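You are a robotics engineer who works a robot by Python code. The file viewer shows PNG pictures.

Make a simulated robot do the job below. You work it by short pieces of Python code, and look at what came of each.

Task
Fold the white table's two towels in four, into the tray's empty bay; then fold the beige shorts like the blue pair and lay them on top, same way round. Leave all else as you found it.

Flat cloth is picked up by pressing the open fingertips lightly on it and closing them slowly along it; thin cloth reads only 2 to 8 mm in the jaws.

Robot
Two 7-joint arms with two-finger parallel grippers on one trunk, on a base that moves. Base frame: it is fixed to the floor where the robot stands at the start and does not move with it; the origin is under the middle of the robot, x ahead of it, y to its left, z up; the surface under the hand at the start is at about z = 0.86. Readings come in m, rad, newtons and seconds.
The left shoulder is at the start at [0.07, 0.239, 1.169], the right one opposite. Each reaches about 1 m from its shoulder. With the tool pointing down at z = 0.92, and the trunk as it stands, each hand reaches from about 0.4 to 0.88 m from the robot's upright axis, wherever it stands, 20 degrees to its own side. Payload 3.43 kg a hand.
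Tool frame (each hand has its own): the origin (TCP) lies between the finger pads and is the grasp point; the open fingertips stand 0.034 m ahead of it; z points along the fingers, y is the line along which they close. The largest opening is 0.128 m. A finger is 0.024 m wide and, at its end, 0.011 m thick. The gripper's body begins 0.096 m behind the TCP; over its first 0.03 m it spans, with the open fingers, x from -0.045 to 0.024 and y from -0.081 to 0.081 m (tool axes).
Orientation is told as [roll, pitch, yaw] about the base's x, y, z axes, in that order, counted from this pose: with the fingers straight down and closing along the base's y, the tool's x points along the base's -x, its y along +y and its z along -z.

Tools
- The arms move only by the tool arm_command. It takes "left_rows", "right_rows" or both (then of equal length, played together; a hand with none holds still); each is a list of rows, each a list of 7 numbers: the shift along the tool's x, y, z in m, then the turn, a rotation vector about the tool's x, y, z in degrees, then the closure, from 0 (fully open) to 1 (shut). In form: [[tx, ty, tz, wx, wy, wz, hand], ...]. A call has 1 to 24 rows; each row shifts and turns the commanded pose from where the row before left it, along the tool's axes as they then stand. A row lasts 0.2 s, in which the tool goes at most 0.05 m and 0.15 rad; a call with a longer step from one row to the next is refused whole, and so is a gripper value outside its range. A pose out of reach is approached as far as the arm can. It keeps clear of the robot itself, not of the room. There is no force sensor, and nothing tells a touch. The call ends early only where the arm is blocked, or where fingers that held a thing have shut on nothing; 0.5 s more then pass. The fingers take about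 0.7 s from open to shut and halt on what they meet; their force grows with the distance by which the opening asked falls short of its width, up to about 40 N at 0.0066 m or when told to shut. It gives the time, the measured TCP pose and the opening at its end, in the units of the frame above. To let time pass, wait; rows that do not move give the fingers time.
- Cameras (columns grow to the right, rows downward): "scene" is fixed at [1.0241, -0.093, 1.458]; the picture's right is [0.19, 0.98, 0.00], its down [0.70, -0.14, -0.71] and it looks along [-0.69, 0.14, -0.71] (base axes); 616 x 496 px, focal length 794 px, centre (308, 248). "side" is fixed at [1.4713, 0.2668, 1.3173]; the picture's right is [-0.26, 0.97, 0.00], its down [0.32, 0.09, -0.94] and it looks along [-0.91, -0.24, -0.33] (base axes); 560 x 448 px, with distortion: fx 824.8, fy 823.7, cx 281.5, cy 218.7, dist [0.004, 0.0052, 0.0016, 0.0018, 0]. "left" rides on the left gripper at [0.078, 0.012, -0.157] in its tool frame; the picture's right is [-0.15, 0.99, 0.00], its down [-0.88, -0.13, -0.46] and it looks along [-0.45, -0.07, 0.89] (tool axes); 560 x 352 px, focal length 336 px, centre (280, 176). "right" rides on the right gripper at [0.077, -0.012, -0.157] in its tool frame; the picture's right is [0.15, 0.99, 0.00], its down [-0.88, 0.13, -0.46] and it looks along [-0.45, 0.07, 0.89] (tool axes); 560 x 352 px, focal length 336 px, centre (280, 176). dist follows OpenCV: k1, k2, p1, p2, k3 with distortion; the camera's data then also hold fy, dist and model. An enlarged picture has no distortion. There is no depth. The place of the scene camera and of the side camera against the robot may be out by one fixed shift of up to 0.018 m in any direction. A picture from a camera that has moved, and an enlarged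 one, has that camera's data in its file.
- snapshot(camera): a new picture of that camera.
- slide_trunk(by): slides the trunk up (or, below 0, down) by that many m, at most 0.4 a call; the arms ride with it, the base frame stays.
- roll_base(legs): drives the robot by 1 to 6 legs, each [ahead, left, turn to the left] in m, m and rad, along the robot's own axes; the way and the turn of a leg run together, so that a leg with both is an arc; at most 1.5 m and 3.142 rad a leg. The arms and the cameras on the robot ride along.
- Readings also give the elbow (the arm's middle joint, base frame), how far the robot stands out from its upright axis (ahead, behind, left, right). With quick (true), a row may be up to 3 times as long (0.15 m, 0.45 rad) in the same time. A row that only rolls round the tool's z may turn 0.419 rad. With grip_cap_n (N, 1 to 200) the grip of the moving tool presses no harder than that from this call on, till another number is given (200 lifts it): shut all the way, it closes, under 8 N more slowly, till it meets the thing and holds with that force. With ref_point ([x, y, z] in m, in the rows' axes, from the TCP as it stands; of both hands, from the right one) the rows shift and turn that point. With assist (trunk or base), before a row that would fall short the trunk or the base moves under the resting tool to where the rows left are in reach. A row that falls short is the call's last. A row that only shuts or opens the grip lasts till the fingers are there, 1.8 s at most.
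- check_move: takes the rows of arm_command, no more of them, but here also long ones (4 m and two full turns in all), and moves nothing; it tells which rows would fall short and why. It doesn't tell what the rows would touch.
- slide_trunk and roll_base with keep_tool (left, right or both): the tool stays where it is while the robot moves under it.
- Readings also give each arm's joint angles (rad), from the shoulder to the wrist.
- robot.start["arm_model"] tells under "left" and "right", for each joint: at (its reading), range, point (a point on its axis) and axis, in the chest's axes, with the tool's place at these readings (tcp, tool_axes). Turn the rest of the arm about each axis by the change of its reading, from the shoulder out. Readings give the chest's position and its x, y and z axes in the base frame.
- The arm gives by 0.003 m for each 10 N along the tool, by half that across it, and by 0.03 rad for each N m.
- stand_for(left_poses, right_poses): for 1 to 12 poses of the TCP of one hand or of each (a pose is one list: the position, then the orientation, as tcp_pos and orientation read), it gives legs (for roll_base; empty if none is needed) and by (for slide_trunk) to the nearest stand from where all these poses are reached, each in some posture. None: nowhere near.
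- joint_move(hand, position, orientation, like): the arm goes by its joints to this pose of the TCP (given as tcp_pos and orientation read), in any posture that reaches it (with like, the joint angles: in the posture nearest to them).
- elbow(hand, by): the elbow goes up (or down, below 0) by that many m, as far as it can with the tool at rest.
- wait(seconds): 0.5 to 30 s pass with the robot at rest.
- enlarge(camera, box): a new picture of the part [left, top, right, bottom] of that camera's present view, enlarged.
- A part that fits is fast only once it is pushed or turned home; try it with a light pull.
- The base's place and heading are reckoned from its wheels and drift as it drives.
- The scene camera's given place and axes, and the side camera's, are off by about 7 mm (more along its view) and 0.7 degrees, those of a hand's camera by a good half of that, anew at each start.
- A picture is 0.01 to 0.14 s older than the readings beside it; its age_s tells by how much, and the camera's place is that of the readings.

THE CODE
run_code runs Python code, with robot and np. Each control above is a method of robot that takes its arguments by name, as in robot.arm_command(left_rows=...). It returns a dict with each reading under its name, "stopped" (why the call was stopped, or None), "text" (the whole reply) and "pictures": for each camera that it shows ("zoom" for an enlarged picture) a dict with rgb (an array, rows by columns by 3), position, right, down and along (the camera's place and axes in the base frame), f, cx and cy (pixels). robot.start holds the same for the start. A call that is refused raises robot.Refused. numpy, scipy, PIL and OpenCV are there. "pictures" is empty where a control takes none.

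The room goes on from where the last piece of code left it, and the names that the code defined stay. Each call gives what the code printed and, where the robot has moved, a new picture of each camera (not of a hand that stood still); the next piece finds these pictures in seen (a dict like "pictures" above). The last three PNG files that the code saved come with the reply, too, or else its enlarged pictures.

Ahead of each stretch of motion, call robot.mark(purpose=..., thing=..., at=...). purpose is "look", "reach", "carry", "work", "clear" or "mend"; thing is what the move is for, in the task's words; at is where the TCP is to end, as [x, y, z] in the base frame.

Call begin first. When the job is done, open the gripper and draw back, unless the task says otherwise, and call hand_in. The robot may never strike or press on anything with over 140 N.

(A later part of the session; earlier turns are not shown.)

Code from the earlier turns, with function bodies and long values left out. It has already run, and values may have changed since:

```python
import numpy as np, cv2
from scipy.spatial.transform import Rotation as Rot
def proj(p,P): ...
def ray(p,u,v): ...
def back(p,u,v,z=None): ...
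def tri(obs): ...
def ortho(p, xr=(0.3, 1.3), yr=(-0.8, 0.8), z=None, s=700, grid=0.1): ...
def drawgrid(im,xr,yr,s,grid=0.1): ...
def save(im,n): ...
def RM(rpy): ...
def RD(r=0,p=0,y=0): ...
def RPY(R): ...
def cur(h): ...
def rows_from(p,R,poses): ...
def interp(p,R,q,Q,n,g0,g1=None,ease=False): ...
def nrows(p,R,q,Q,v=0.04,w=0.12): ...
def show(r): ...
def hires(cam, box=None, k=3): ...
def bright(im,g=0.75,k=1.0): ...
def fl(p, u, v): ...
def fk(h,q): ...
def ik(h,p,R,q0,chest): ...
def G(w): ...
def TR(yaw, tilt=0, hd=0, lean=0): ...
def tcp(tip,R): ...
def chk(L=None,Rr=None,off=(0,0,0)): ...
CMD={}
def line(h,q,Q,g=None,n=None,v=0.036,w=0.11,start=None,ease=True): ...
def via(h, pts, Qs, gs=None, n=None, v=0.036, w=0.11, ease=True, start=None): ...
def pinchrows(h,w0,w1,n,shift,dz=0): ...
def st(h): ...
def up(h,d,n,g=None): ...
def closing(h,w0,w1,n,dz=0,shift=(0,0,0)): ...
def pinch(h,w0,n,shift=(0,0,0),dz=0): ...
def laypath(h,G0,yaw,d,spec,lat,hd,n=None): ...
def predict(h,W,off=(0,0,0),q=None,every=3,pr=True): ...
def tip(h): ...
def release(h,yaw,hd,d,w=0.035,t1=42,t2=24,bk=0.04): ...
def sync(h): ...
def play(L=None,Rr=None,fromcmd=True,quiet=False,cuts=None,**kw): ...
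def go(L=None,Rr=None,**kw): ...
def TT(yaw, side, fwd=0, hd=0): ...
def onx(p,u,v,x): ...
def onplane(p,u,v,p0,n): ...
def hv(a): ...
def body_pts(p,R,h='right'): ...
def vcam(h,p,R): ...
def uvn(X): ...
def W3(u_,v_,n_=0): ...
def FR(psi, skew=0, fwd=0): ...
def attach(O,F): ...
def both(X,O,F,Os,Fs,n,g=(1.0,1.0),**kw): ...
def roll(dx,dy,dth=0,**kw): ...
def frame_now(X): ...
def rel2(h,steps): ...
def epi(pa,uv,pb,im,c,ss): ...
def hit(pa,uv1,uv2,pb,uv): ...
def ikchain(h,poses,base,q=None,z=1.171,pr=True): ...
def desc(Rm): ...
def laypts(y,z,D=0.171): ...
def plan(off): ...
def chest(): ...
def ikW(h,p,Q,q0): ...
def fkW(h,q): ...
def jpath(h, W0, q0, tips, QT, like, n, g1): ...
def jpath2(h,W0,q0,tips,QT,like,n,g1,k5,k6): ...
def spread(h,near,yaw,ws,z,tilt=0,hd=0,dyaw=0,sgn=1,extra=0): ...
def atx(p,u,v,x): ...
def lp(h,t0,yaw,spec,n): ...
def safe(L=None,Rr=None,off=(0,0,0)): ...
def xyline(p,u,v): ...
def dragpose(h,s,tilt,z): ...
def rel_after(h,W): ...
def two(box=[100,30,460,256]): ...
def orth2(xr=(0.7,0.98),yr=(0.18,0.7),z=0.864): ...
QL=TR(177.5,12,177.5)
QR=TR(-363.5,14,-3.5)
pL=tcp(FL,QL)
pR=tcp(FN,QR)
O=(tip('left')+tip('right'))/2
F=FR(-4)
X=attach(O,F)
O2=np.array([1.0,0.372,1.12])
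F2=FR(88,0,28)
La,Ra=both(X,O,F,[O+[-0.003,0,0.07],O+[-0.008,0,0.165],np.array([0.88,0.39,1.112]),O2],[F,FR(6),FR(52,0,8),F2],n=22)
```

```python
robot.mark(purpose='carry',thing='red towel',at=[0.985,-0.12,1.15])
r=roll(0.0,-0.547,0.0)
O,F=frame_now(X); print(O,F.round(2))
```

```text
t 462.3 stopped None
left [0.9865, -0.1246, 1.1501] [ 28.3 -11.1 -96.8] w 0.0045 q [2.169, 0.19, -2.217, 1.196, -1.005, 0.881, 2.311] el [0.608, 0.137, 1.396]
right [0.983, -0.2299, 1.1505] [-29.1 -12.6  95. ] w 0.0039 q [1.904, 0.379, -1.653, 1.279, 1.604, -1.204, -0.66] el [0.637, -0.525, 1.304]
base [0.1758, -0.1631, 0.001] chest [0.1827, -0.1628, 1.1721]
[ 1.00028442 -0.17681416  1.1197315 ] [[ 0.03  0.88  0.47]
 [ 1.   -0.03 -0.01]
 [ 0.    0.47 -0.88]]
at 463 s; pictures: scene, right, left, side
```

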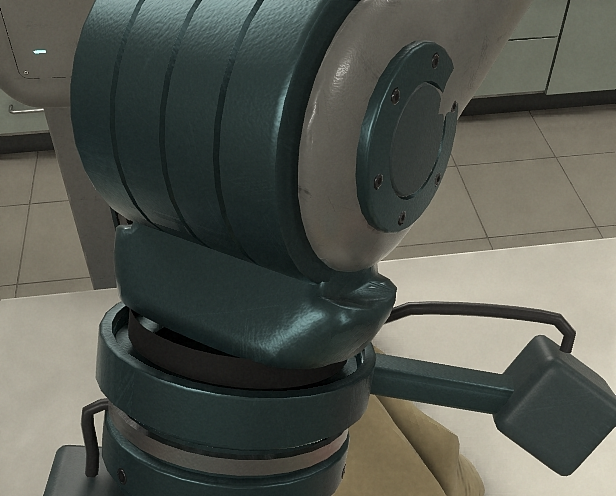

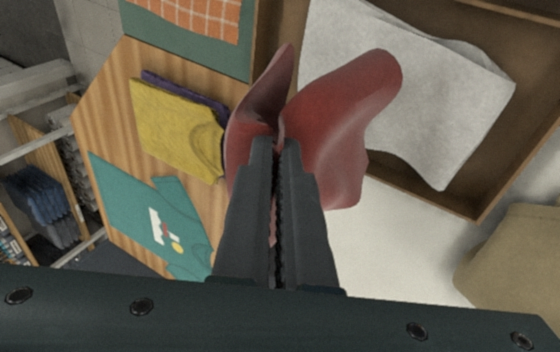

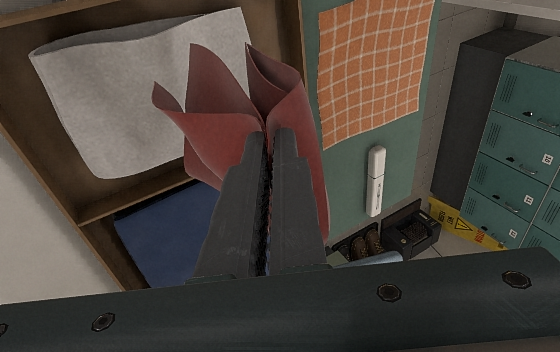

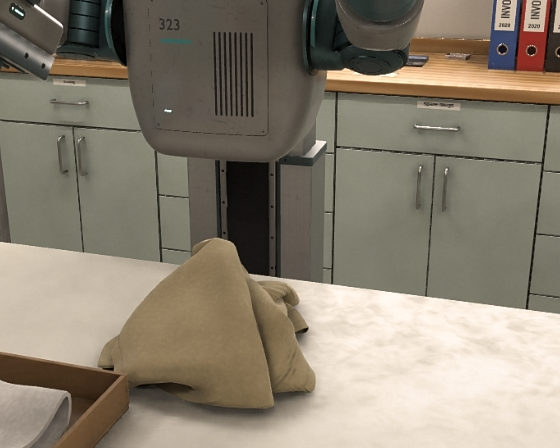

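```python
pl_,pr_=seen['left'],seen['right']
print('rim corner',back(pr_,478,222,0.90).round(3),'divider near',back(pl_,76,224,0.9).round(3))
print('white NL',tri([(pl_,28,55),(pr_,440,190)]),'NR',tri([(pl_,97,176),(pr_,515,86)]),'FL',back(pl_,239,8,0.885).round(3))
print('red near outer L',tri([(pl_,157,77),(pr_,355,205)]))
print('red near fold corner',tri([(pl_,186,172),(pr_,388,52)]))
print('red far fold corner',tri([(pl_,326,240),(pr_,288,45)]))
for z in(0.94,0.96,0.98): print(z,[back(pl_,*uv,z).round(3).tolist() for uv in[(157,77),(193,39),(247,41)]],[back(pr_,*uv,z).round(3).tolist() for uv in[(388,52),(288,45)]])
```

```text
rim corner [ 0.829 -0.062  0.9  ] divider near [ 0.817 -0.273  0.9  ]
white NL (array([ 0.87985332, -0.08619867,  0.90444934]), [0.0046899739665926645, 0.004689973966592718]) NR (array([ 0.86946365, -0.22446378,  0.89983819]), [0.003272172643292907, 0.0032721726432926746]) FL [ 1.086 -0.105  0.885]
red near outer L (array([ 0.95983556, -0.10434943,  1.01199514]), [0.00047203221685329606, 0.00047203221685315115])
red near fold corner (array([ 0.97049753, -0.23733819,  0.95216627]), [0.01557792855042179, 0.01557792855042185])
red far fold corner (array([ 1.02897919, -0.26986278,  1.09446564]), [0.010957407460606099, 0.010957407460606399])
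0.94 [[0.967, -0.129, 0.94], [1.012, -0.106, 0.94], [1.065, -0.125, 0.94]] [[0.988, -0.235, 0.94], [1.095, -0.212, 0.94]]
0.96 [[0.965, -0.122, 0.96], [1.007, -0.101, 0.96], [1.058, -0.118, 0.96]] [[0.985, -0.241, 0.96], [1.085, -0.22, 0.96]]
0.98 [[0.963, -0.115, 0.98], [1.003, -0.095, 0.98], [1.05, -0.112, 0.98]] [[0.981, -0.248, 0.98], [1.075, -0.228, 0.98]]
at 463 s; pictures: none, as the robot has not moved
```

```python
path=[((1.075,-0.178,1.10),33),((1.106,-0.179,1.07),38),((1.083,-0.177,1.045),38),((1.033,-0.174,1.006),38),((0.975,-0.171,0.961),38),((0.925,-0.168,0.924),38)]
Lb,Rb=both(X,O,F,[np.array(p) for p,f in path],[FR(88,0,f) for p,f in path],n=20)
safe(Lb,Rb);chk(Lb,Rb)
predict('left',Lb,every=3)
```

```text
left lowest elbow [0.64 0.25 1.17] end [0.64 0.25 1.17] maxerr 0.0 
  qmin [ 1.59  0.09 -2.56  0.88 -2.2   0.34  2.17] 
  qmax [ 2.14  0.49 -1.71  1.79 -1.01  1.07  2.99]
right lowest elbow [ 0.64 -0.58  1.2 ] end [ 0.64 -0.58  1.2 ] maxerr 0.0 
  qmin [ 1.67  0.26 -1.81  0.98  0.94 -1.2  -0.85] 
  qmax [ 1.89  0.51 -1.65  1.83  1.61 -0.95 -0.06]
every row is in reach
left 2 q [ 2.09  0.15 -2.21  1.04 -1.01  0.87  2.24] e 0.0 elbow [0.63 0.12 1.37] wrist [ 0.91 -0.07  1.34]
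left 5 q [ 2.    0.1  -2.21  0.89 -1.04  0.8   2.17] e 0.0 elbow [0.65 0.1  1.33] wrist [ 0.94 -0.07  1.3 ]
left 8 q [ 2.01  0.13 -2.32  1.09 -1.15  0.61  2.35] e 0.0 elbow [0.65 0.11 1.33] wrist [ 0.92 -0.07  1.25]
left 11 q [ 2.11  0.13 -2.49  1.36 -1.3   0.42  2.66] e 0.0 elbow [0.63 0.11 1.37] wrist [ 0.87 -0.07  1.21]
left 14 q [ 1.98  0.31 -2.21  1.57 -1.84  0.65  2.99] e 0.0 elbow [0.64 0.18 1.32] wrist [ 0.83 -0.07  1.18]
left 17 q [ 1.71  0.46 -1.83  1.72 -2.11  0.97  2.99] e 0.0 elbow [0.65 0.24 1.22] wrist [ 0.79 -0.06  1.15]
left 19 q [ 1.59  0.49 -1.71  1.8  -2.2   1.08  2.99] e 0.0 elbow [0.65 0.25 1.17] wrist [ 0.77 -0.06  1.13]
at 464 s; pictures: scene, side
```

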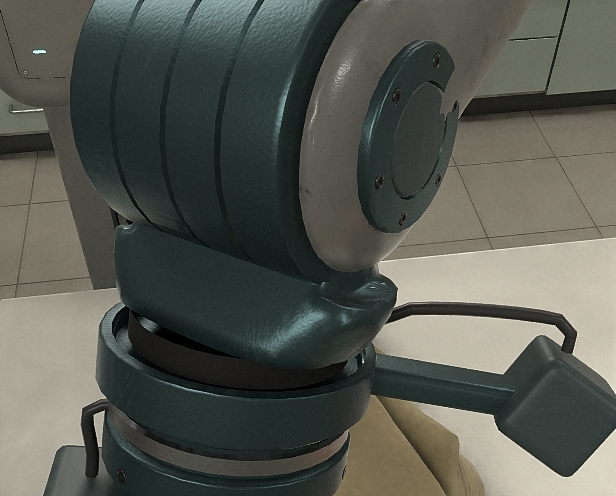

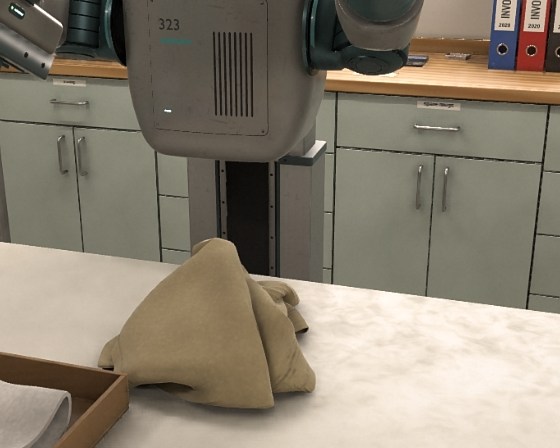

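```python
robot.mark(purpose='carry',thing='red towel',at=[float(v) for v in Lb[-1][0]])
path=[((1.075,-0.178,1.10),33),((1.106,-0.179,1.07),38),((1.083,-0.177,1.043),38),((1.045,-0.175,1.015),38)]
Lb,Rb=both(X,O,F,[np.array(p) for p,f in path],[FR(88,0,f) for p,f in path],n=12)
r=go(Lb,Rb)
a,b=two([130,0,430,189])
```

```text
t 467.8 stopped None
left [1.0255, -0.1211, 1.0425] [ 38.3 -10.3 -98.8] w 0.0045 q [2.0, 0.216, -2.229, 1.29, -1.461, 0.62, 2.604] el [0.639, 0.149, 1.331]
right [1.0236, -0.2257, 1.0437] [-39.1 -11.1  96.8] w 0.0036 q [1.758, 0.394, -1.747, 1.354, 1.293, -0.944, -0.51] el [0.651, -0.532, 1.243]
base [0.1758, -0.1631, 0.001] chest [0.1829, -0.1604, 1.1724]
left err mm [-1.   2.   1.1] deg [ 0.1  0.4 -0.6]
right err mm [1.  0.9 2.9] deg [ 0.5 -0.2 -0.4]
at 468 s; pictures: scene, right, left, side, a.png
```

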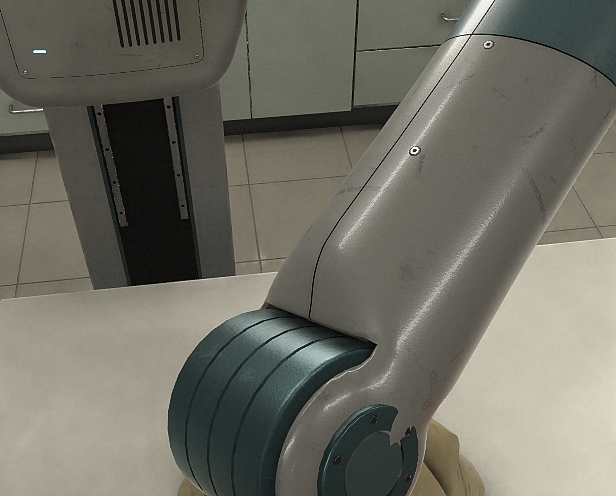

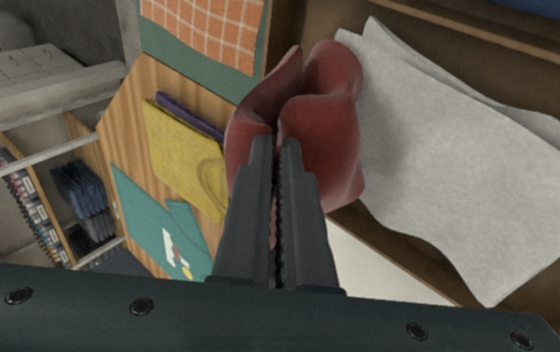

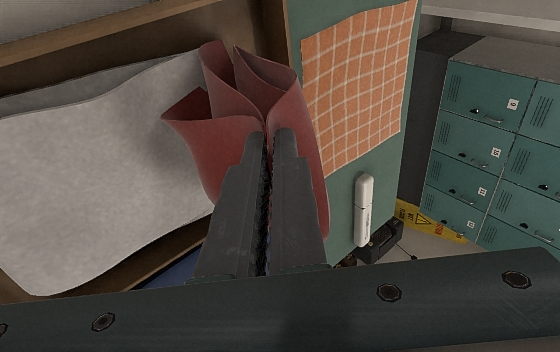

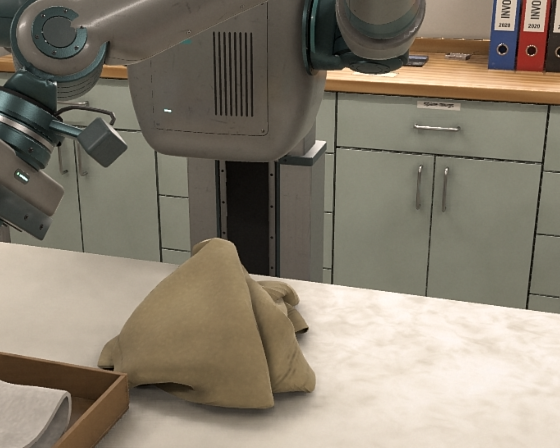

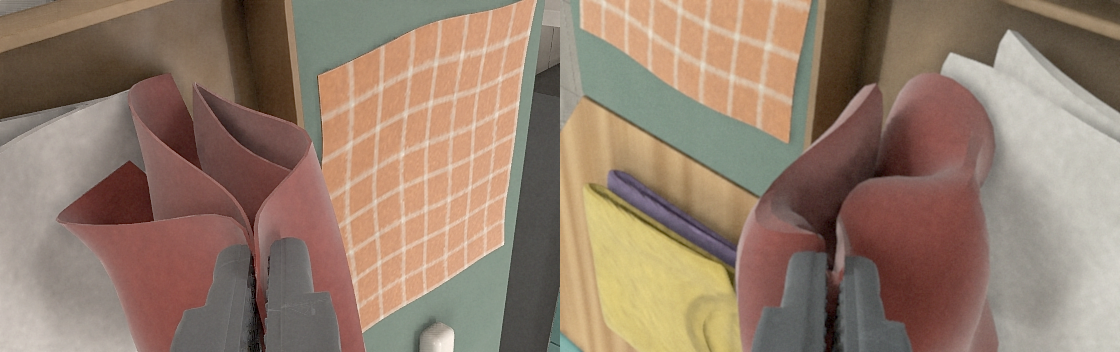

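```python
O,F=frame_now(X)
path=[((0.98,-0.172,0.968),38),((0.925,-0.169,0.924),38)]
Lb,Rb=both(X,O,F,[np.array(p) for p,f in path],[FR(88,0,f) for p,f in path],n=9)
safe(Lb,Rb)
r=go(Lb,Rb)
HL=hires('left',[170,0,480,270],k=3); HRr=hires('right',[70,0,350,270],k=3)
save(np.hstack([bright(HL['rgb'],0.7,1.15),bright(HRr['rgb'],0.7,1.1)]),'h.png')
```

```text
left lowest elbow [0.65 0.25 1.17] end [0.65 0.25 1.17] maxerr 0.0 
  qmin [ 1.59  0.22 -2.32  1.34 -2.21  0.55  2.7 ] 
  qmax [ 2.04  0.48 -1.7   1.79 -1.52  1.08  2.99]
right lowest elbow [ 0.64 -0.58  1.2 ] end [ 0.64 -0.58  1.2 ] maxerr 0.0 
  qmin [ 1.66  0.41 -1.81  1.41  0.94 -1.02 -0.47] 
  qmax [ 1.75  0.52 -1.76  1.83  1.27 -0.95 -0.07]
t 470.4 stopped None
left [0.9051, -0.1137, 0.9523] [ 38.6 -10.5 -98.7] w 0.0045 q [1.653, 0.48, -1.785, 1.794, -2.185, 1.019, 3.025] el [0.638, 0.252, 1.199]
right [0.9038, -0.2185, 0.9529] [-39.3 -11.1  96.8] w 0.0039 q [1.676, 0.513, -1.822, 1.829, 0.927, -1.012, -0.045] el [0.636, -0.58, 1.206]
base [0.1758, -0.1631, 0.001] chest [0.1822, -0.1603, 1.1731]
left err mm [-1.4  3.4  1.9] deg [-0.1  0.1 -0.4]
right err mm [1.2 2.1 3.1] deg [ 0.5 -0.4 -0.4]
at 481 s; pictures: scene, right, left, side, h.png
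```

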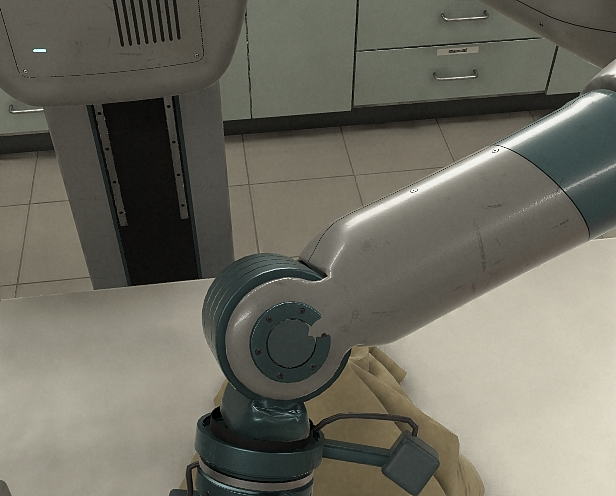

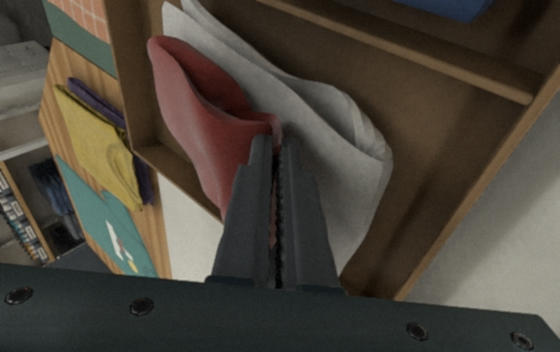

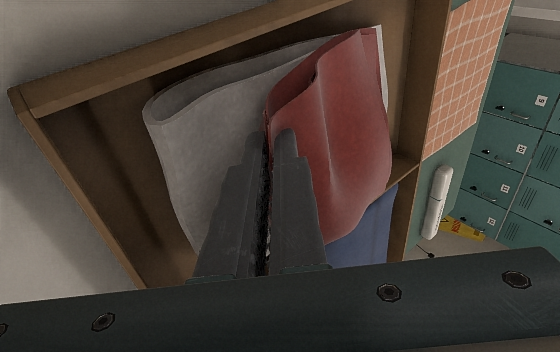

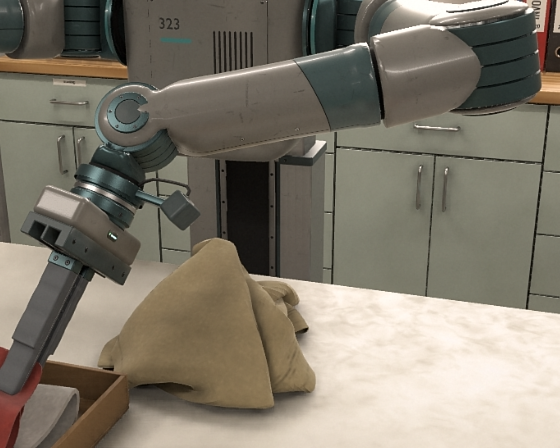

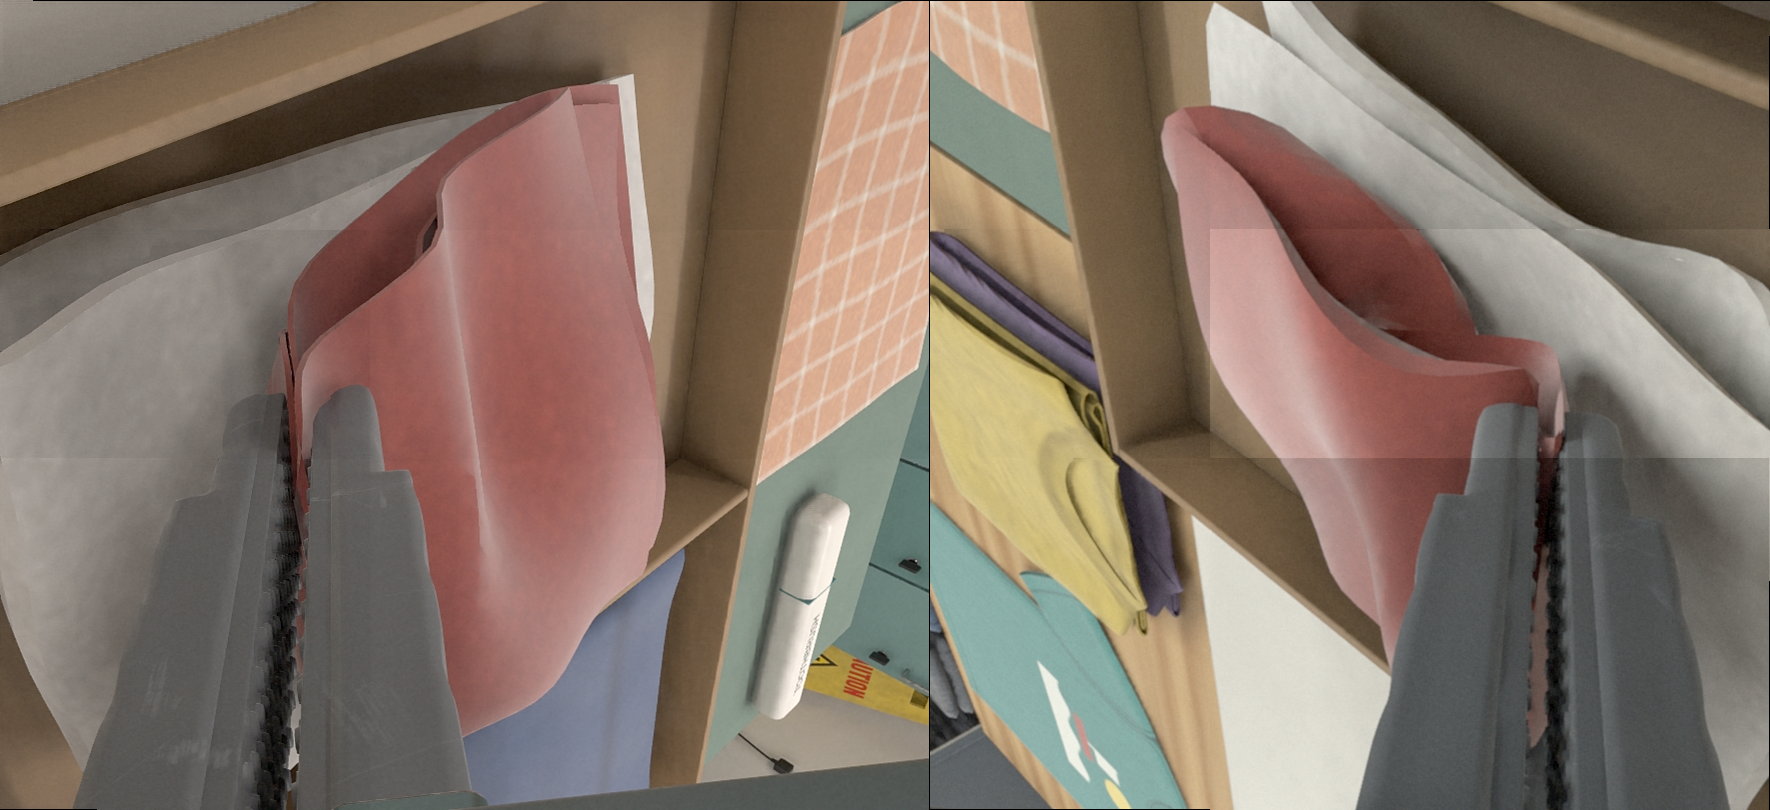

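```python
print(tri([(HL,650,555),(HRr,235,125)]),tri([(HL,555,688),(HRr,400,320)]))
print('corners',back(HL,570,90,0.895).round(3),back(HL,618,86,0.888).round(3))
oL=ortho(HL,(0.84,1.18),(-0.32,-0.03),z=0.905,s=1600,grid=0.05); oR=ortho(HRr,(0.84,1.18),(-0.32,-0.03),z=0.905,s=1600,grid=0.05)
save(bright(np.hstack([oL,oR]),0.75,1.1),'o.png')
b=robot.enlarge(camera='side',box=[0,320,140,448])['pictures']['zoom']; save(bright(b['rgb'],0.75,1.1),'b.png')
```

```text
(array([ 1.04655244, -0.23786955,  0.92737287]), [0.005086593471394447, 0.005086593471394523]) (array([ 0.97291429, -0.2243353 ,  0.94509503]), [0.0007890059550056359, 0.0007890059550058135])
corners [ 1.037 -0.091  0.895] [ 1.065 -0.1    0.888]
at 481 s; pictures: o.png, b.png
```

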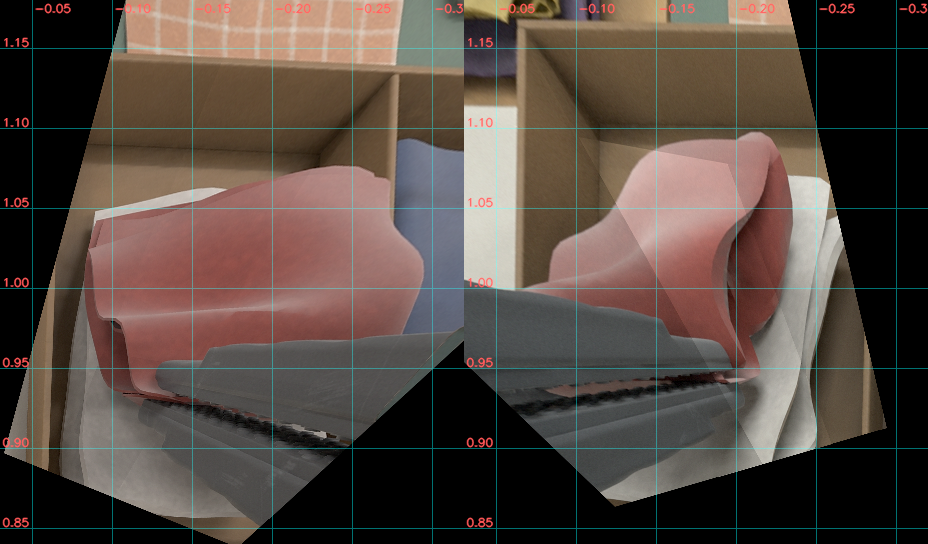

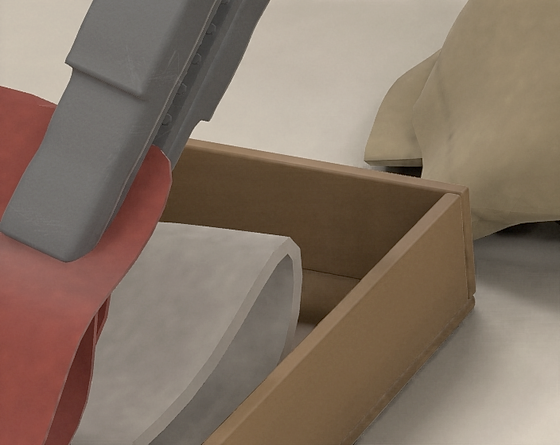

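```python
O,F=frame_now(X)
Lb,Rb=both(X,O,F,[np.array((0.908,-0.171,0.912))],[FR(88,0,40)],n=3)
r=go(Lb,Rb,quiet=True)
O,F=frame_now(X)
steps=[(0,0.001,0,40,0.016),(-0.002,0.004,0,40,0.028),(-0.004,0.004,0.002,40,0.028),(-0.012,0.002,0.008,40,0.028),(-0.022,0.001,0.02,39,0.028),(-0.033,0.001,0.033,37,0.028),(-0.040,0.004,0.05,33,0.028),(-0.036,0.018,0.072,27,0.028)]
La=rel2('left',steps);Ra=rel2('right',steps)
rolls=[0,0,0,2,4,7,11,16]
La=[(p,Q@Rot.from_euler('z',a,degrees=True).as_matrix(),g) for (p,Q,g),a in zip(La,rolls)]
QLh=TR(225,15,0);QRh=TR(-274,15,0)
La+=via('left',[tcp((0.90,-0.08,1.07),QLh)],[QLh],[G(0.09)],n=6,start=La[-1])
Ra+=via('right',[tcp((0.91,-0.26,1.07),QRh)],[QRh],[G(0.09)],n=6,start=Ra[-1])
safe(La,Ra);chk(La,Ra)
robot.mark(purpose='clear',thing='red towel',at=[float(v) for v in La[-1][0]])
r=go(La,Ra)
HL=hires('left',[200,0,500,250],k=2); HRr=hires('right',[100,20,420,260],k=2)
oL=ortho(HL,(0.8,1.18),(-0.32,-0.03),z=0.90,s=1500,grid=0.05); oR=ortho(HRr,(0.8,1.18),(-0.32,-0.03),z=0.90,s=1500,grid=0.05)
save(bright(np.hstack([oL,oR]),0.75,1.1),'o.png')
```

```text
left err mm [-1.4  3.4  1.7] deg [ 0.1 -0.2 -0.6]
right err mm [0.9 2.2 2.4] deg [ 0.5 -0.6 -0.5]
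left lowest elbow [0.64 0.26 1.13] end [0.65 0.2  1.27] maxerr 0.0 
  qmin [ 1.46  0.35 -1.58  1.43 -2.33  1.18  1.86] 
  qmax [ 1.81  0.55 -1.51  2.02 -1.59  1.61  2.99]
right lowest elbow [ 0.64 -0.59  1.19] end [ 0.64 -0.53  1.31] maxerr 0.0 
  qmin [ 1.65  0.39 -1.84  1.43  0.83 -1.47 -0.47] 
  qmax [ 1.92  0.6  -1.72  2.06  1.67 -1.04  0.07]
every row is in reach
t 486.8 stopped None
left [0.8904, -0.0765, 1.1041] [  10.6   10.6 -134.7] w 0.09 q [1.754, 0.36, -1.419, 1.445, -1.662, 1.681, 1.843] el [0.649, 0.202, 1.253]
right [0.9011, -0.2583, 1.1041] [-15.4  -1.4  86. ] w 0.0903 q [1.941, 0.393, -1.737, 1.438, 1.677, -1.452, -0.459] el [0.631, -0.531, 1.316]
base [0.1758, -0.1631, 0.001] chest [0.1826, -0.1601, 1.1728]
left err mm [-0.8  3.5  1.3] deg [ 0.1  0.1 -0.7]
right err mm [-0.1  1.7  1.3] deg [ 0.3 -0.5 -0.1]
at 487 s; pictures: scene, right, left, side, o.png
```

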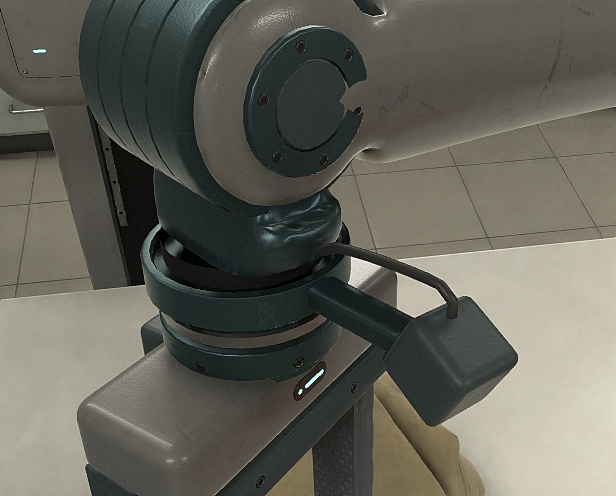

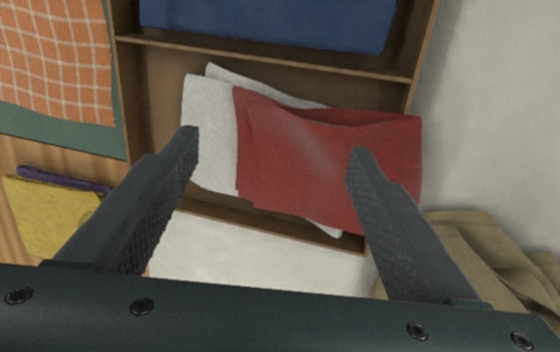

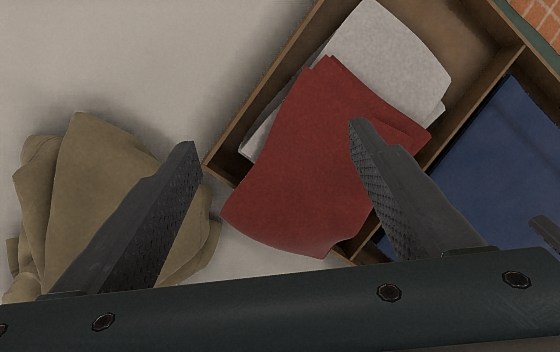

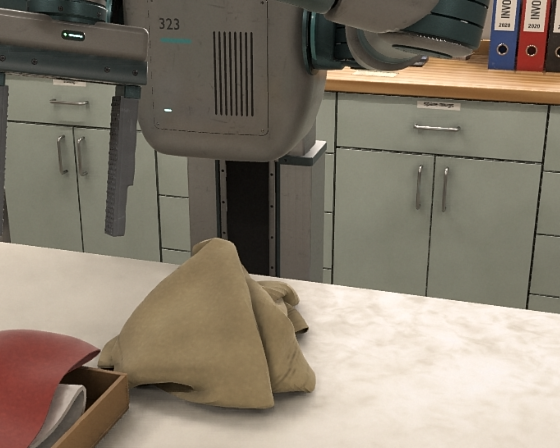

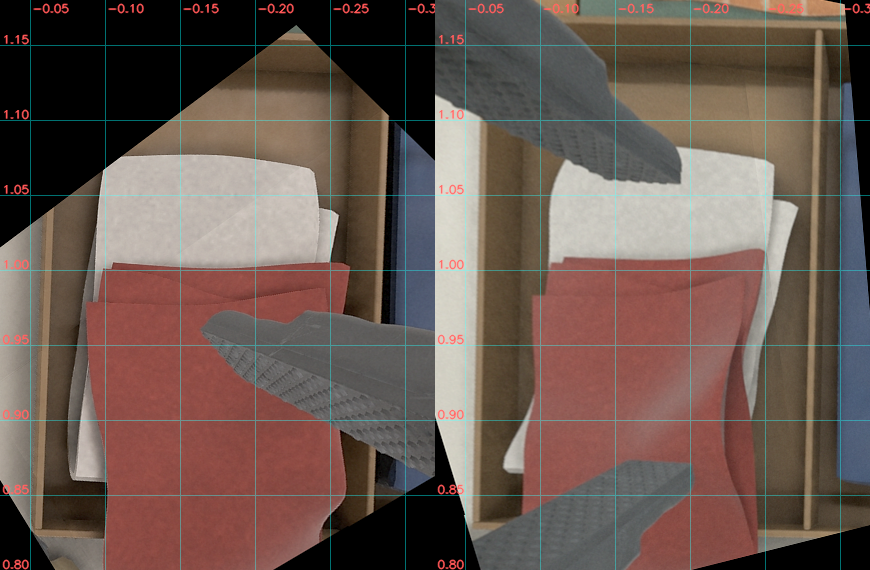

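```python
pl_,pr_,ps_=seen['left'],seen['right'],seen['side']
print('fold L',tri([(pl_,220,214),(ps_,100,350)]),tri([(pl_,220,214),(pr_,423,203)]))
print('fold R',tri([(pl_,322,260),(pr_,421,117)]))
print('top far L',tri([(pl_,305,69),(pr_,253,207)]),'low far R',tri([(pl_,431,135),(pr_,233,86)]))
b=robot.enlarge(camera='side',box=[0,310,140,448])['pictures']['zoom']; save(bright(b['rgb'],0.75,1.1),'b.png')
a=robot.enlarge(camera='right',box=[200,50,450,250])['pictures']['zoom']; save(bright(a['rgb'],0.7,1.15),'a.png')
```

```text
fold L (array([ 0.7924819 , -0.10308645,  0.91066928]), [0.0038588900409259742, 0.0038588900409260115]) (array([ 0.76671355, -0.11411936,  0.835746  ]), [0.0011571968150182247, 0.0011571968150183363])
fold R (array([ 0.80533658, -0.24365741,  0.9001742 ]), [0.0039495844039344735, 0.003949584403934382])
top far L (array([ 0.98030612, -0.09115178,  0.89501838]), [0.004184458562141012, 0.004184458562140983]) low far R (array([ 1.00317703, -0.25266116,  0.91518401]), [0.00302202896653738, 0.0030220289665370092])
at 487 s; pictures: b.png, a.png
```

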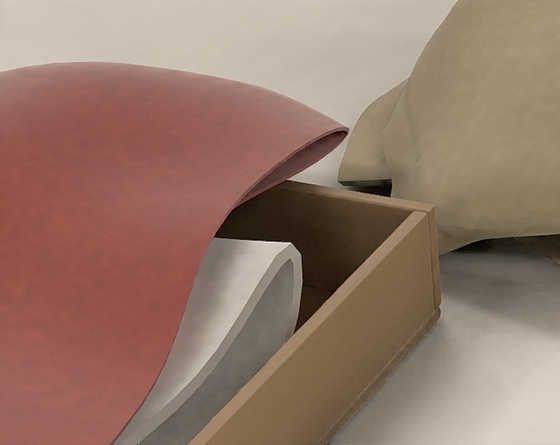

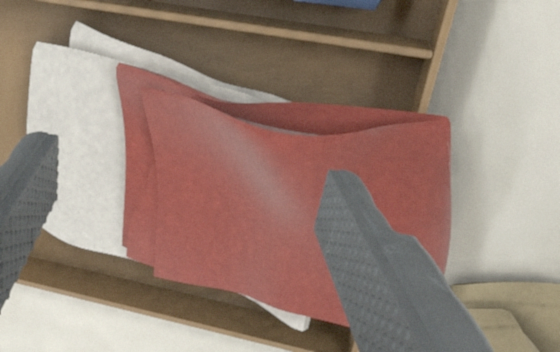

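```python
sync('left');sync('right')
QL=TR(178,30,-2); wd=0.07
def rear(h,pt,Q):
    # TCP pose that puts the fingertips' lowest edge (tool x = -0.010 or +0.010) at pt
    s=-1 if Q[2,0]>0 else 1
    return tcp(np.array(pt)-s*0.010*Q[:,0],Q)
La=via('left',[rear('left',(0.97,-0.15,1.0),TR(190,26,-2)),rear('left',(0.996,-0.185,0.935),QL)],[TR(190,26,-2),QL],[G(wd),G(wd)],n=10,start=st('left'))
Ra=via('right',[tcp((0.94,-0.37,1.07),TR(-274,15,20))],[TR(-274,15,20)],[G(0.09)],n=5,start=st('right'))
safe(La,Ra);chk(La,Ra+[Ra[-1]]*5)
robot.mark(purpose='mend',thing='red towel',at=[float(v) for v in La[-1][0]])
r=go(La,Ra)
a=robot.enlarge(camera='left',box=[140,60,420,236])['pictures']['zoom']
im=bright(a['rgb'],0.7,1.15).copy()
for y in(-0.185+0.0405,-0.185-0.0405):
    for z in(0.887,):
        u,v=proj(a,np.array([[0.996+(y+0.185)*0.035,y,z]]))[0]; cv2.circle(im,(int(u),int(v)),4,(0,255,0),1)
save(cv2.resize(im,None,fx=1.6,fy=1.6),'a.png')
```

```text
left lowest elbow [0.68 0.1  1.18] end [0.68 0.1  1.18] maxerr 0.0 
  qmin [ 1.6   0.12 -1.62  1.2  -1.99  1.29  1.11] 
  qmax [ 1.75  0.34 -1.43  1.42 -1.68  1.67  1.77]
right lowest elbow [ 0.61 -0.6   1.29] end [ 0.61 -0.6   1.29] maxerr 0.0 
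  qmin [ 1.9   0.43 -1.73  1.35  1.69 -1.45 -0.73] 
  qmax [ 1.93  0.58 -1.71  1.43  1.72 -1.43 -0.5 ]
every row is in reach
t 490.2 stopped None
left [0.9883, -0.1854, 0.9691] [1.000e-01 2.980e+01 1.785e+02] w 0.0699 q [1.599, 0.115, -1.604, 1.19, -1.998, 1.297, 1.112] el [0.674, 0.099, 1.183]
right [0.932, -0.3726, 1.1025] [-13.5  -6.   86.5] w 0.0903 q [1.902, 0.572, -1.705, 1.346, 1.721, -1.44, -0.724] el [0.608, -0.602, 1.29]
base [0.1758, -0.1631, 0.001] chest [0.1827, -0.1612, 1.1713]
left err mm [ 0.6 -0.7 -0.3] deg [-0.1  0.2  0.4]
right err mm [ 0.3  0.4 -0.3] deg [-0.   0.2 -0.2]
at 490 s; pictures: scene, right, left, side, a.png
```

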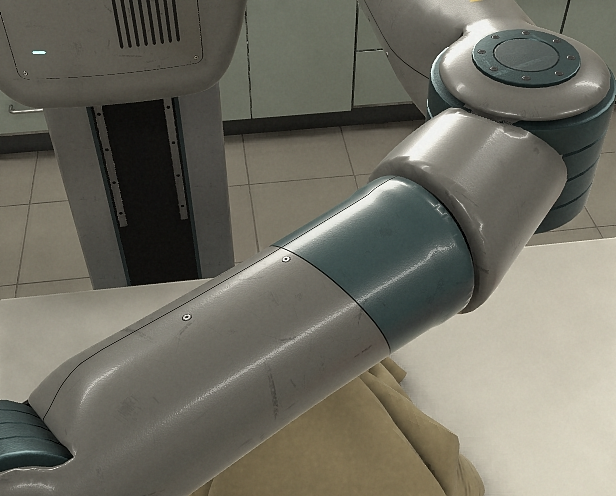

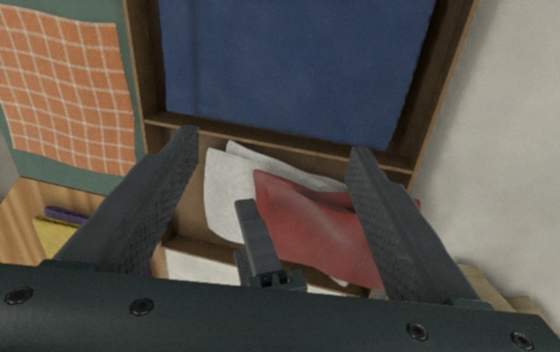

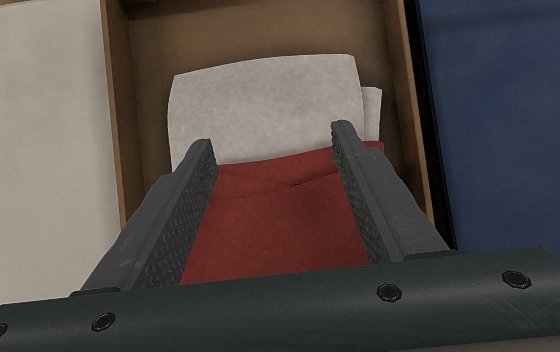

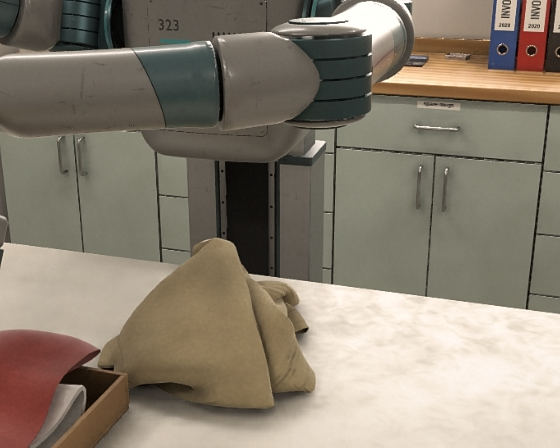

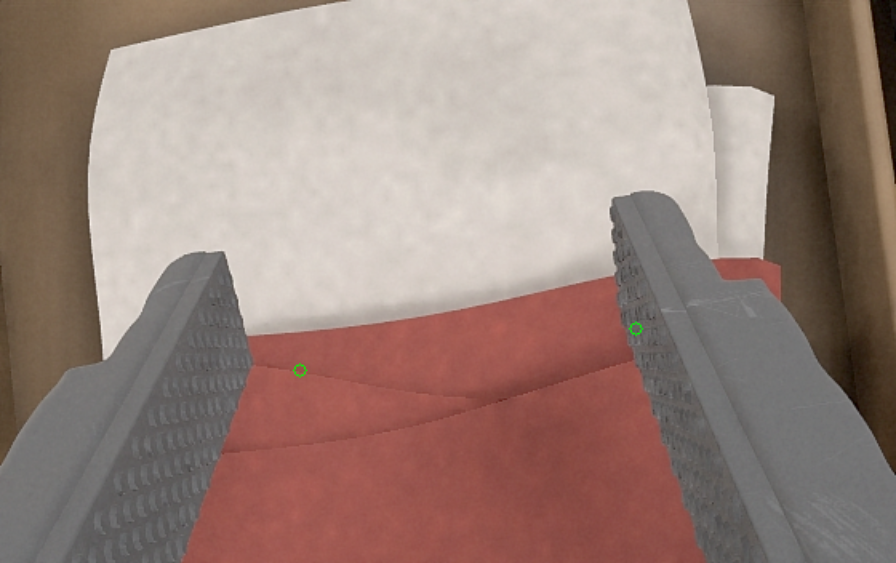

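```python
pt=np.array([0.999,-0.188,0.886])
La=via('left',[rear('left',pt,QL)],[QL],n=5,start=st('left'))
r=go(La)
```

```text
t 491.5 stopped None
left [0.9908, -0.1878, 0.9217] [  0.2  29.8 178.5] w 0.0702 q [1.536, 0.103, -1.632, 1.164, -2.047, 1.243, 1.126] el [0.674, 0.093, 1.155]
right [0.9319, -0.3726, 1.1026] [-13.5  -6.   86.5] w 0.0903 q [1.902, 0.572, -1.705, 1.346, 1.721, -1.44, -0.724] el [0.608, -0.602, 1.29]
base [0.1758, -0.1631, 0.001] chest [0.1826, -0.1613, 1.1714]
left err mm [ 0.1 -0.1  1.3] deg [-0.1  0.2  0.4]
at 492 s; pictures: scene, left, side
```

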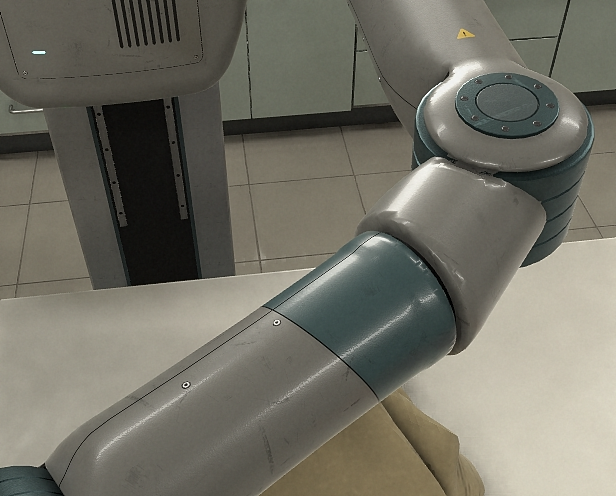

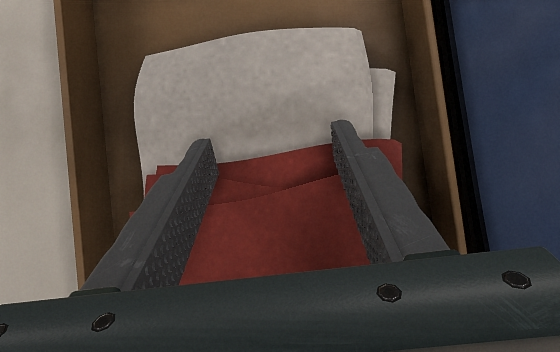

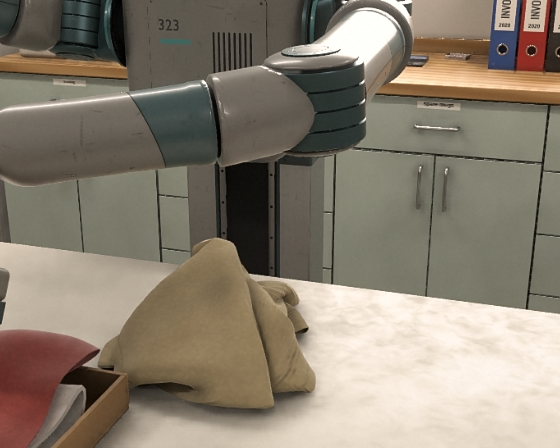

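```python
La=via('left',[rear('left',pt+0.038*hv(-1)-[0,0,0.001],QL)],[QL],n=5,start=st('left'))
r=go(La)
rr=robot.snapshot(camera='right')['pictures']['right']; save(rr['rgb'],'r.png')
```

```text
t 493.2 stopped None
left [1.0292, -0.188, 0.9198] [  0.2  29.7 178.5] w 0.0702 q [1.524, 0.028, -1.613, 0.939, -2.009, 1.187, 0.977] el [0.674, 0.062, 1.15]
right [0.9319, -0.3725, 1.1025] [-13.5  -6.   86.5] w 0.0903 q [1.902, 0.572, -1.705, 1.344, 1.721, -1.44, -0.724] el [0.608, -0.602, 1.29]
base [0.1758, -0.1631, 0.001] chest [0.1825, -0.1614, 1.1714]
left err mm [0.5 0.4 0.4] deg [-0.2  0.3  0.4]
at 493 s; pictures: scene, left, side, r.png
```

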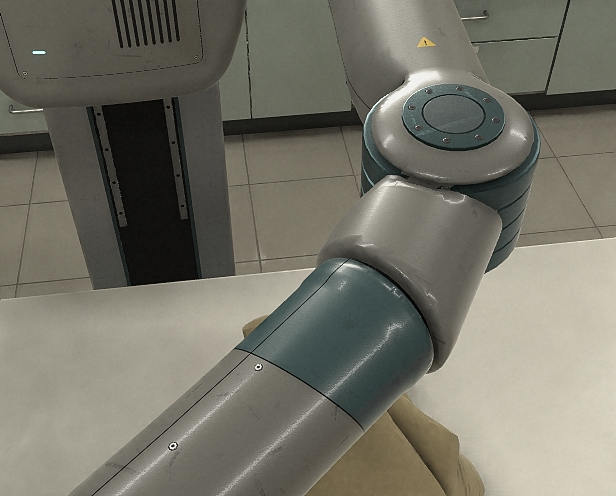

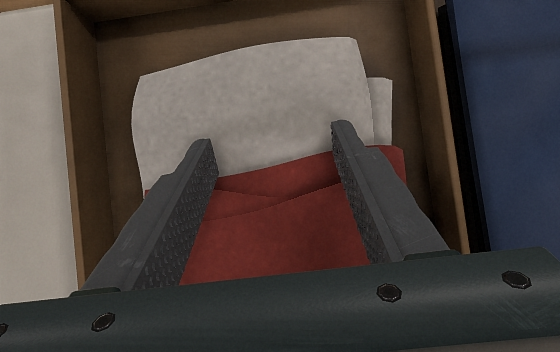

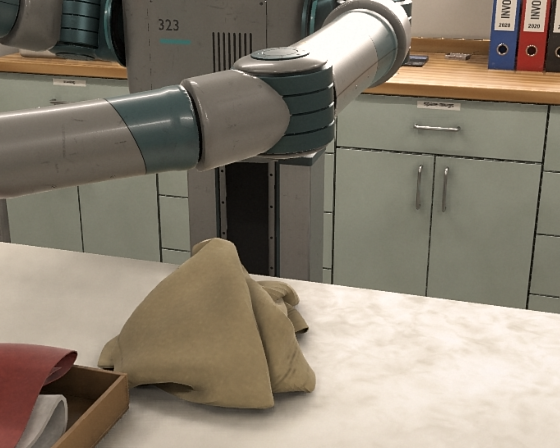

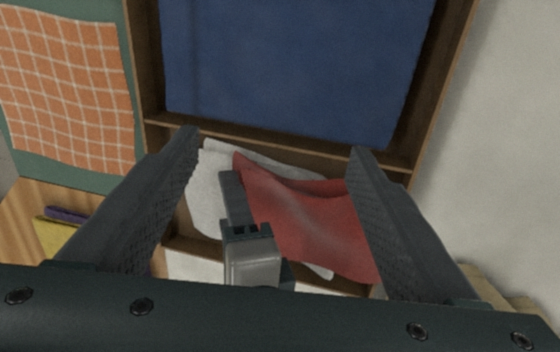

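```python
p,Q=CMD['left']; Qv=TR(178,4,-2)
La=via('left',[p+[0.003,0,0.03],tcp((0.93,-0.18,0.99),TR(178,18,-2)),tcp((0.797,-0.175,0.965),Qv)],[Q,TR(178,18,-2),Qv],[G(0.07),G(0.07),G(0.07)],n=11,start=st('left'))
safe(La);chk(La)
r=go(La)
pl_=robot.snapshot(camera='left')['pictures']['left'];pr_=robot.snapshot(camera='right')['pictures']['right']
save(bright(np.hstack([ortho(pl_,(0.76,1.18),(-0.32,-0.03),z=0.91,s=1400,grid=0.05),ortho(pr_,(0.76,1.18),(-0.32,-0.03),z=0.91,s=1400,grid=0.05)]),0.75,1.1),'o.png')
b=robot.enlarge(camera='side',box=[0,310,140,448])['pictures']['zoom']; save(bright(b['rgb'],0.75,1.1),'b.png')
```

```text
left lowest elbow [0.68 0.06 1.16] end [0.67 0.15 1.2 ] maxerr 0.0 
  qmin [ 1.55  0.02 -1.6   0.93 -1.99  1.21  0.93] 
  qmax [ 1.67  0.23 -1.49  1.58 -1.57  1.65  1.31]
every row is in reach
t 496.0 stopped None
left [0.795, -0.1748, 0.9991] [-1.000e-01  4.300e+00  1.783e+02] w 0.0699 q [1.641, 0.227, -1.494, 1.583, -1.58, 1.644, 1.321] el [0.669, 0.147, 1.205]
right [0.9317, -0.373, 1.103] [-13.5  -6.   86.5] w 0.0903 q [1.901, 0.574, -1.705, 1.346, 1.721, -1.44, -0.724] el [0.607, -0.603, 1.291]
base [0.1758, -0.1631, 0.001] chest [0.1824, -0.161, 1.1723]
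left err mm [0.4 0.1 0.2] deg [ 0.1 -0.3  0.3]
at 496 s; pictures: scene, left, side, o.png, b.png
```

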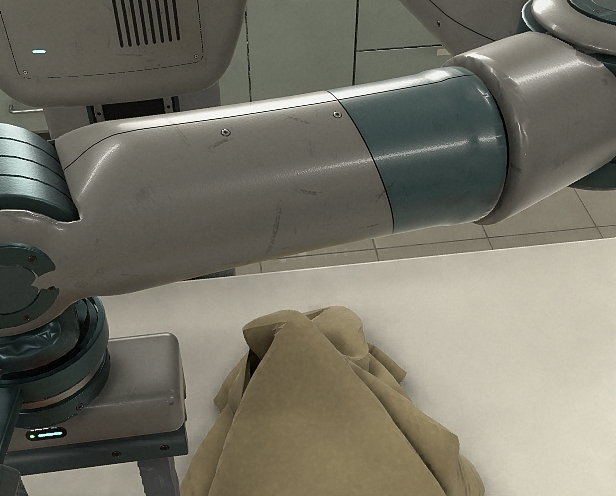

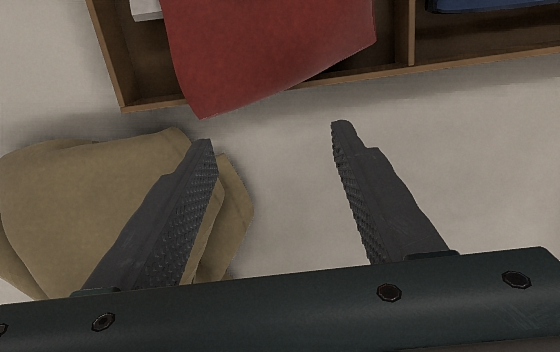

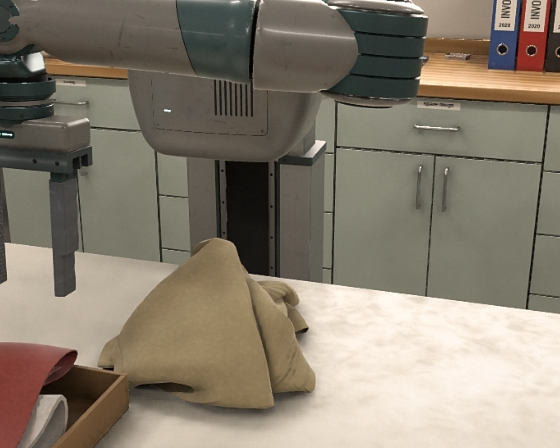

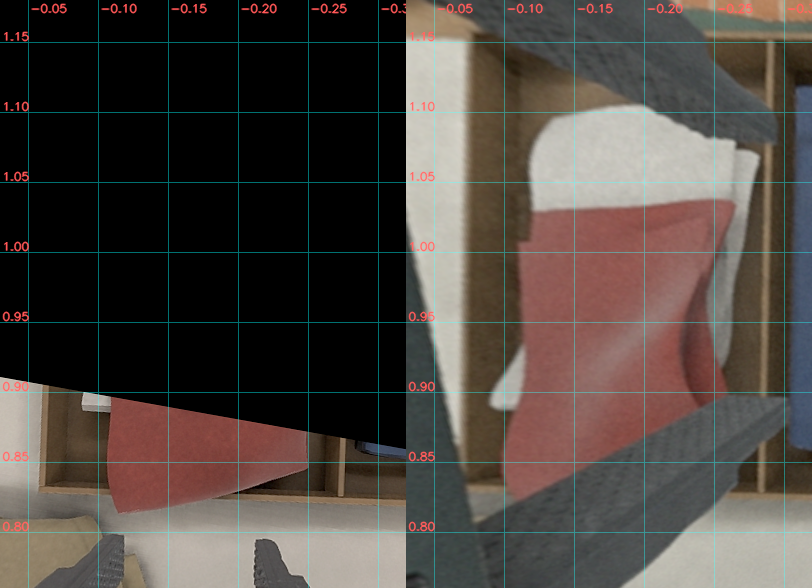

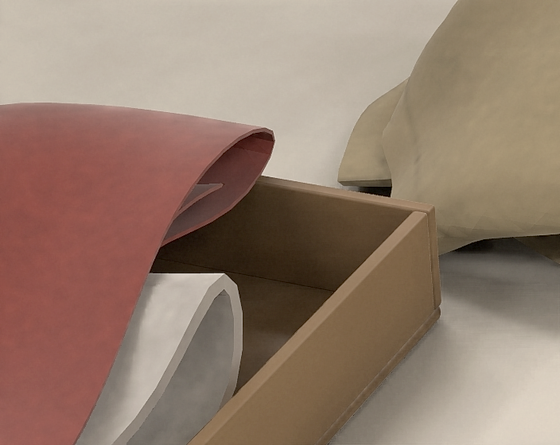

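```python
Qv=TR(178,3,-2)
La=via('left',[tcp((0.796,-0.175,0.907),Qv)],[Qv],[G(0.07)],n=4,start=st('left'))
La+=via('left',[tcp((0.85,-0.177,0.9055),Qv),tcp((0.866,-0.178,0.897),Qv)],[Qv,Qv],n=9,start=La[-1])
robot.mark(purpose='mend',thing='red towel',at=[float(v) for v in La[-1][0]])
r=go(La)
pr_=robot.snapshot(camera='right')['pictures']['right']; save(bright(pr_['rgb'],0.8,1.1),'r.png')
b=robot.enlarge(camera='side',box=[0,310,140,448])['pictures']['zoom']; save(bright(b['rgb'],0.75,1.1),'b.png')
```

```text
t 499.2 stopped None
left [0.8645, -0.1785, 0.9311] [1.000e-01 3.000e+00 1.783e+02] w 0.0699 q [1.55, 0.15, -1.541, 1.286, -1.648, 1.562, 1.1] el [0.674, 0.114, 1.165]
right [0.9316, -0.3731, 1.103] [-13.5  -6.   86.5] w 0.0903 q [1.901, 0.574, -1.705, 1.347, 1.721, -1.44, -0.724] el [0.607, -0.603, 1.291]
base [0.1758, -0.1631, 0.001] chest [0.1826, -0.1612, 1.1722]
left err mm [ 0.3 -0.6  0.1] deg [-0.1  0.   0.3]
at 499 s; pictures: scene, left, side, r.png, b.png
```

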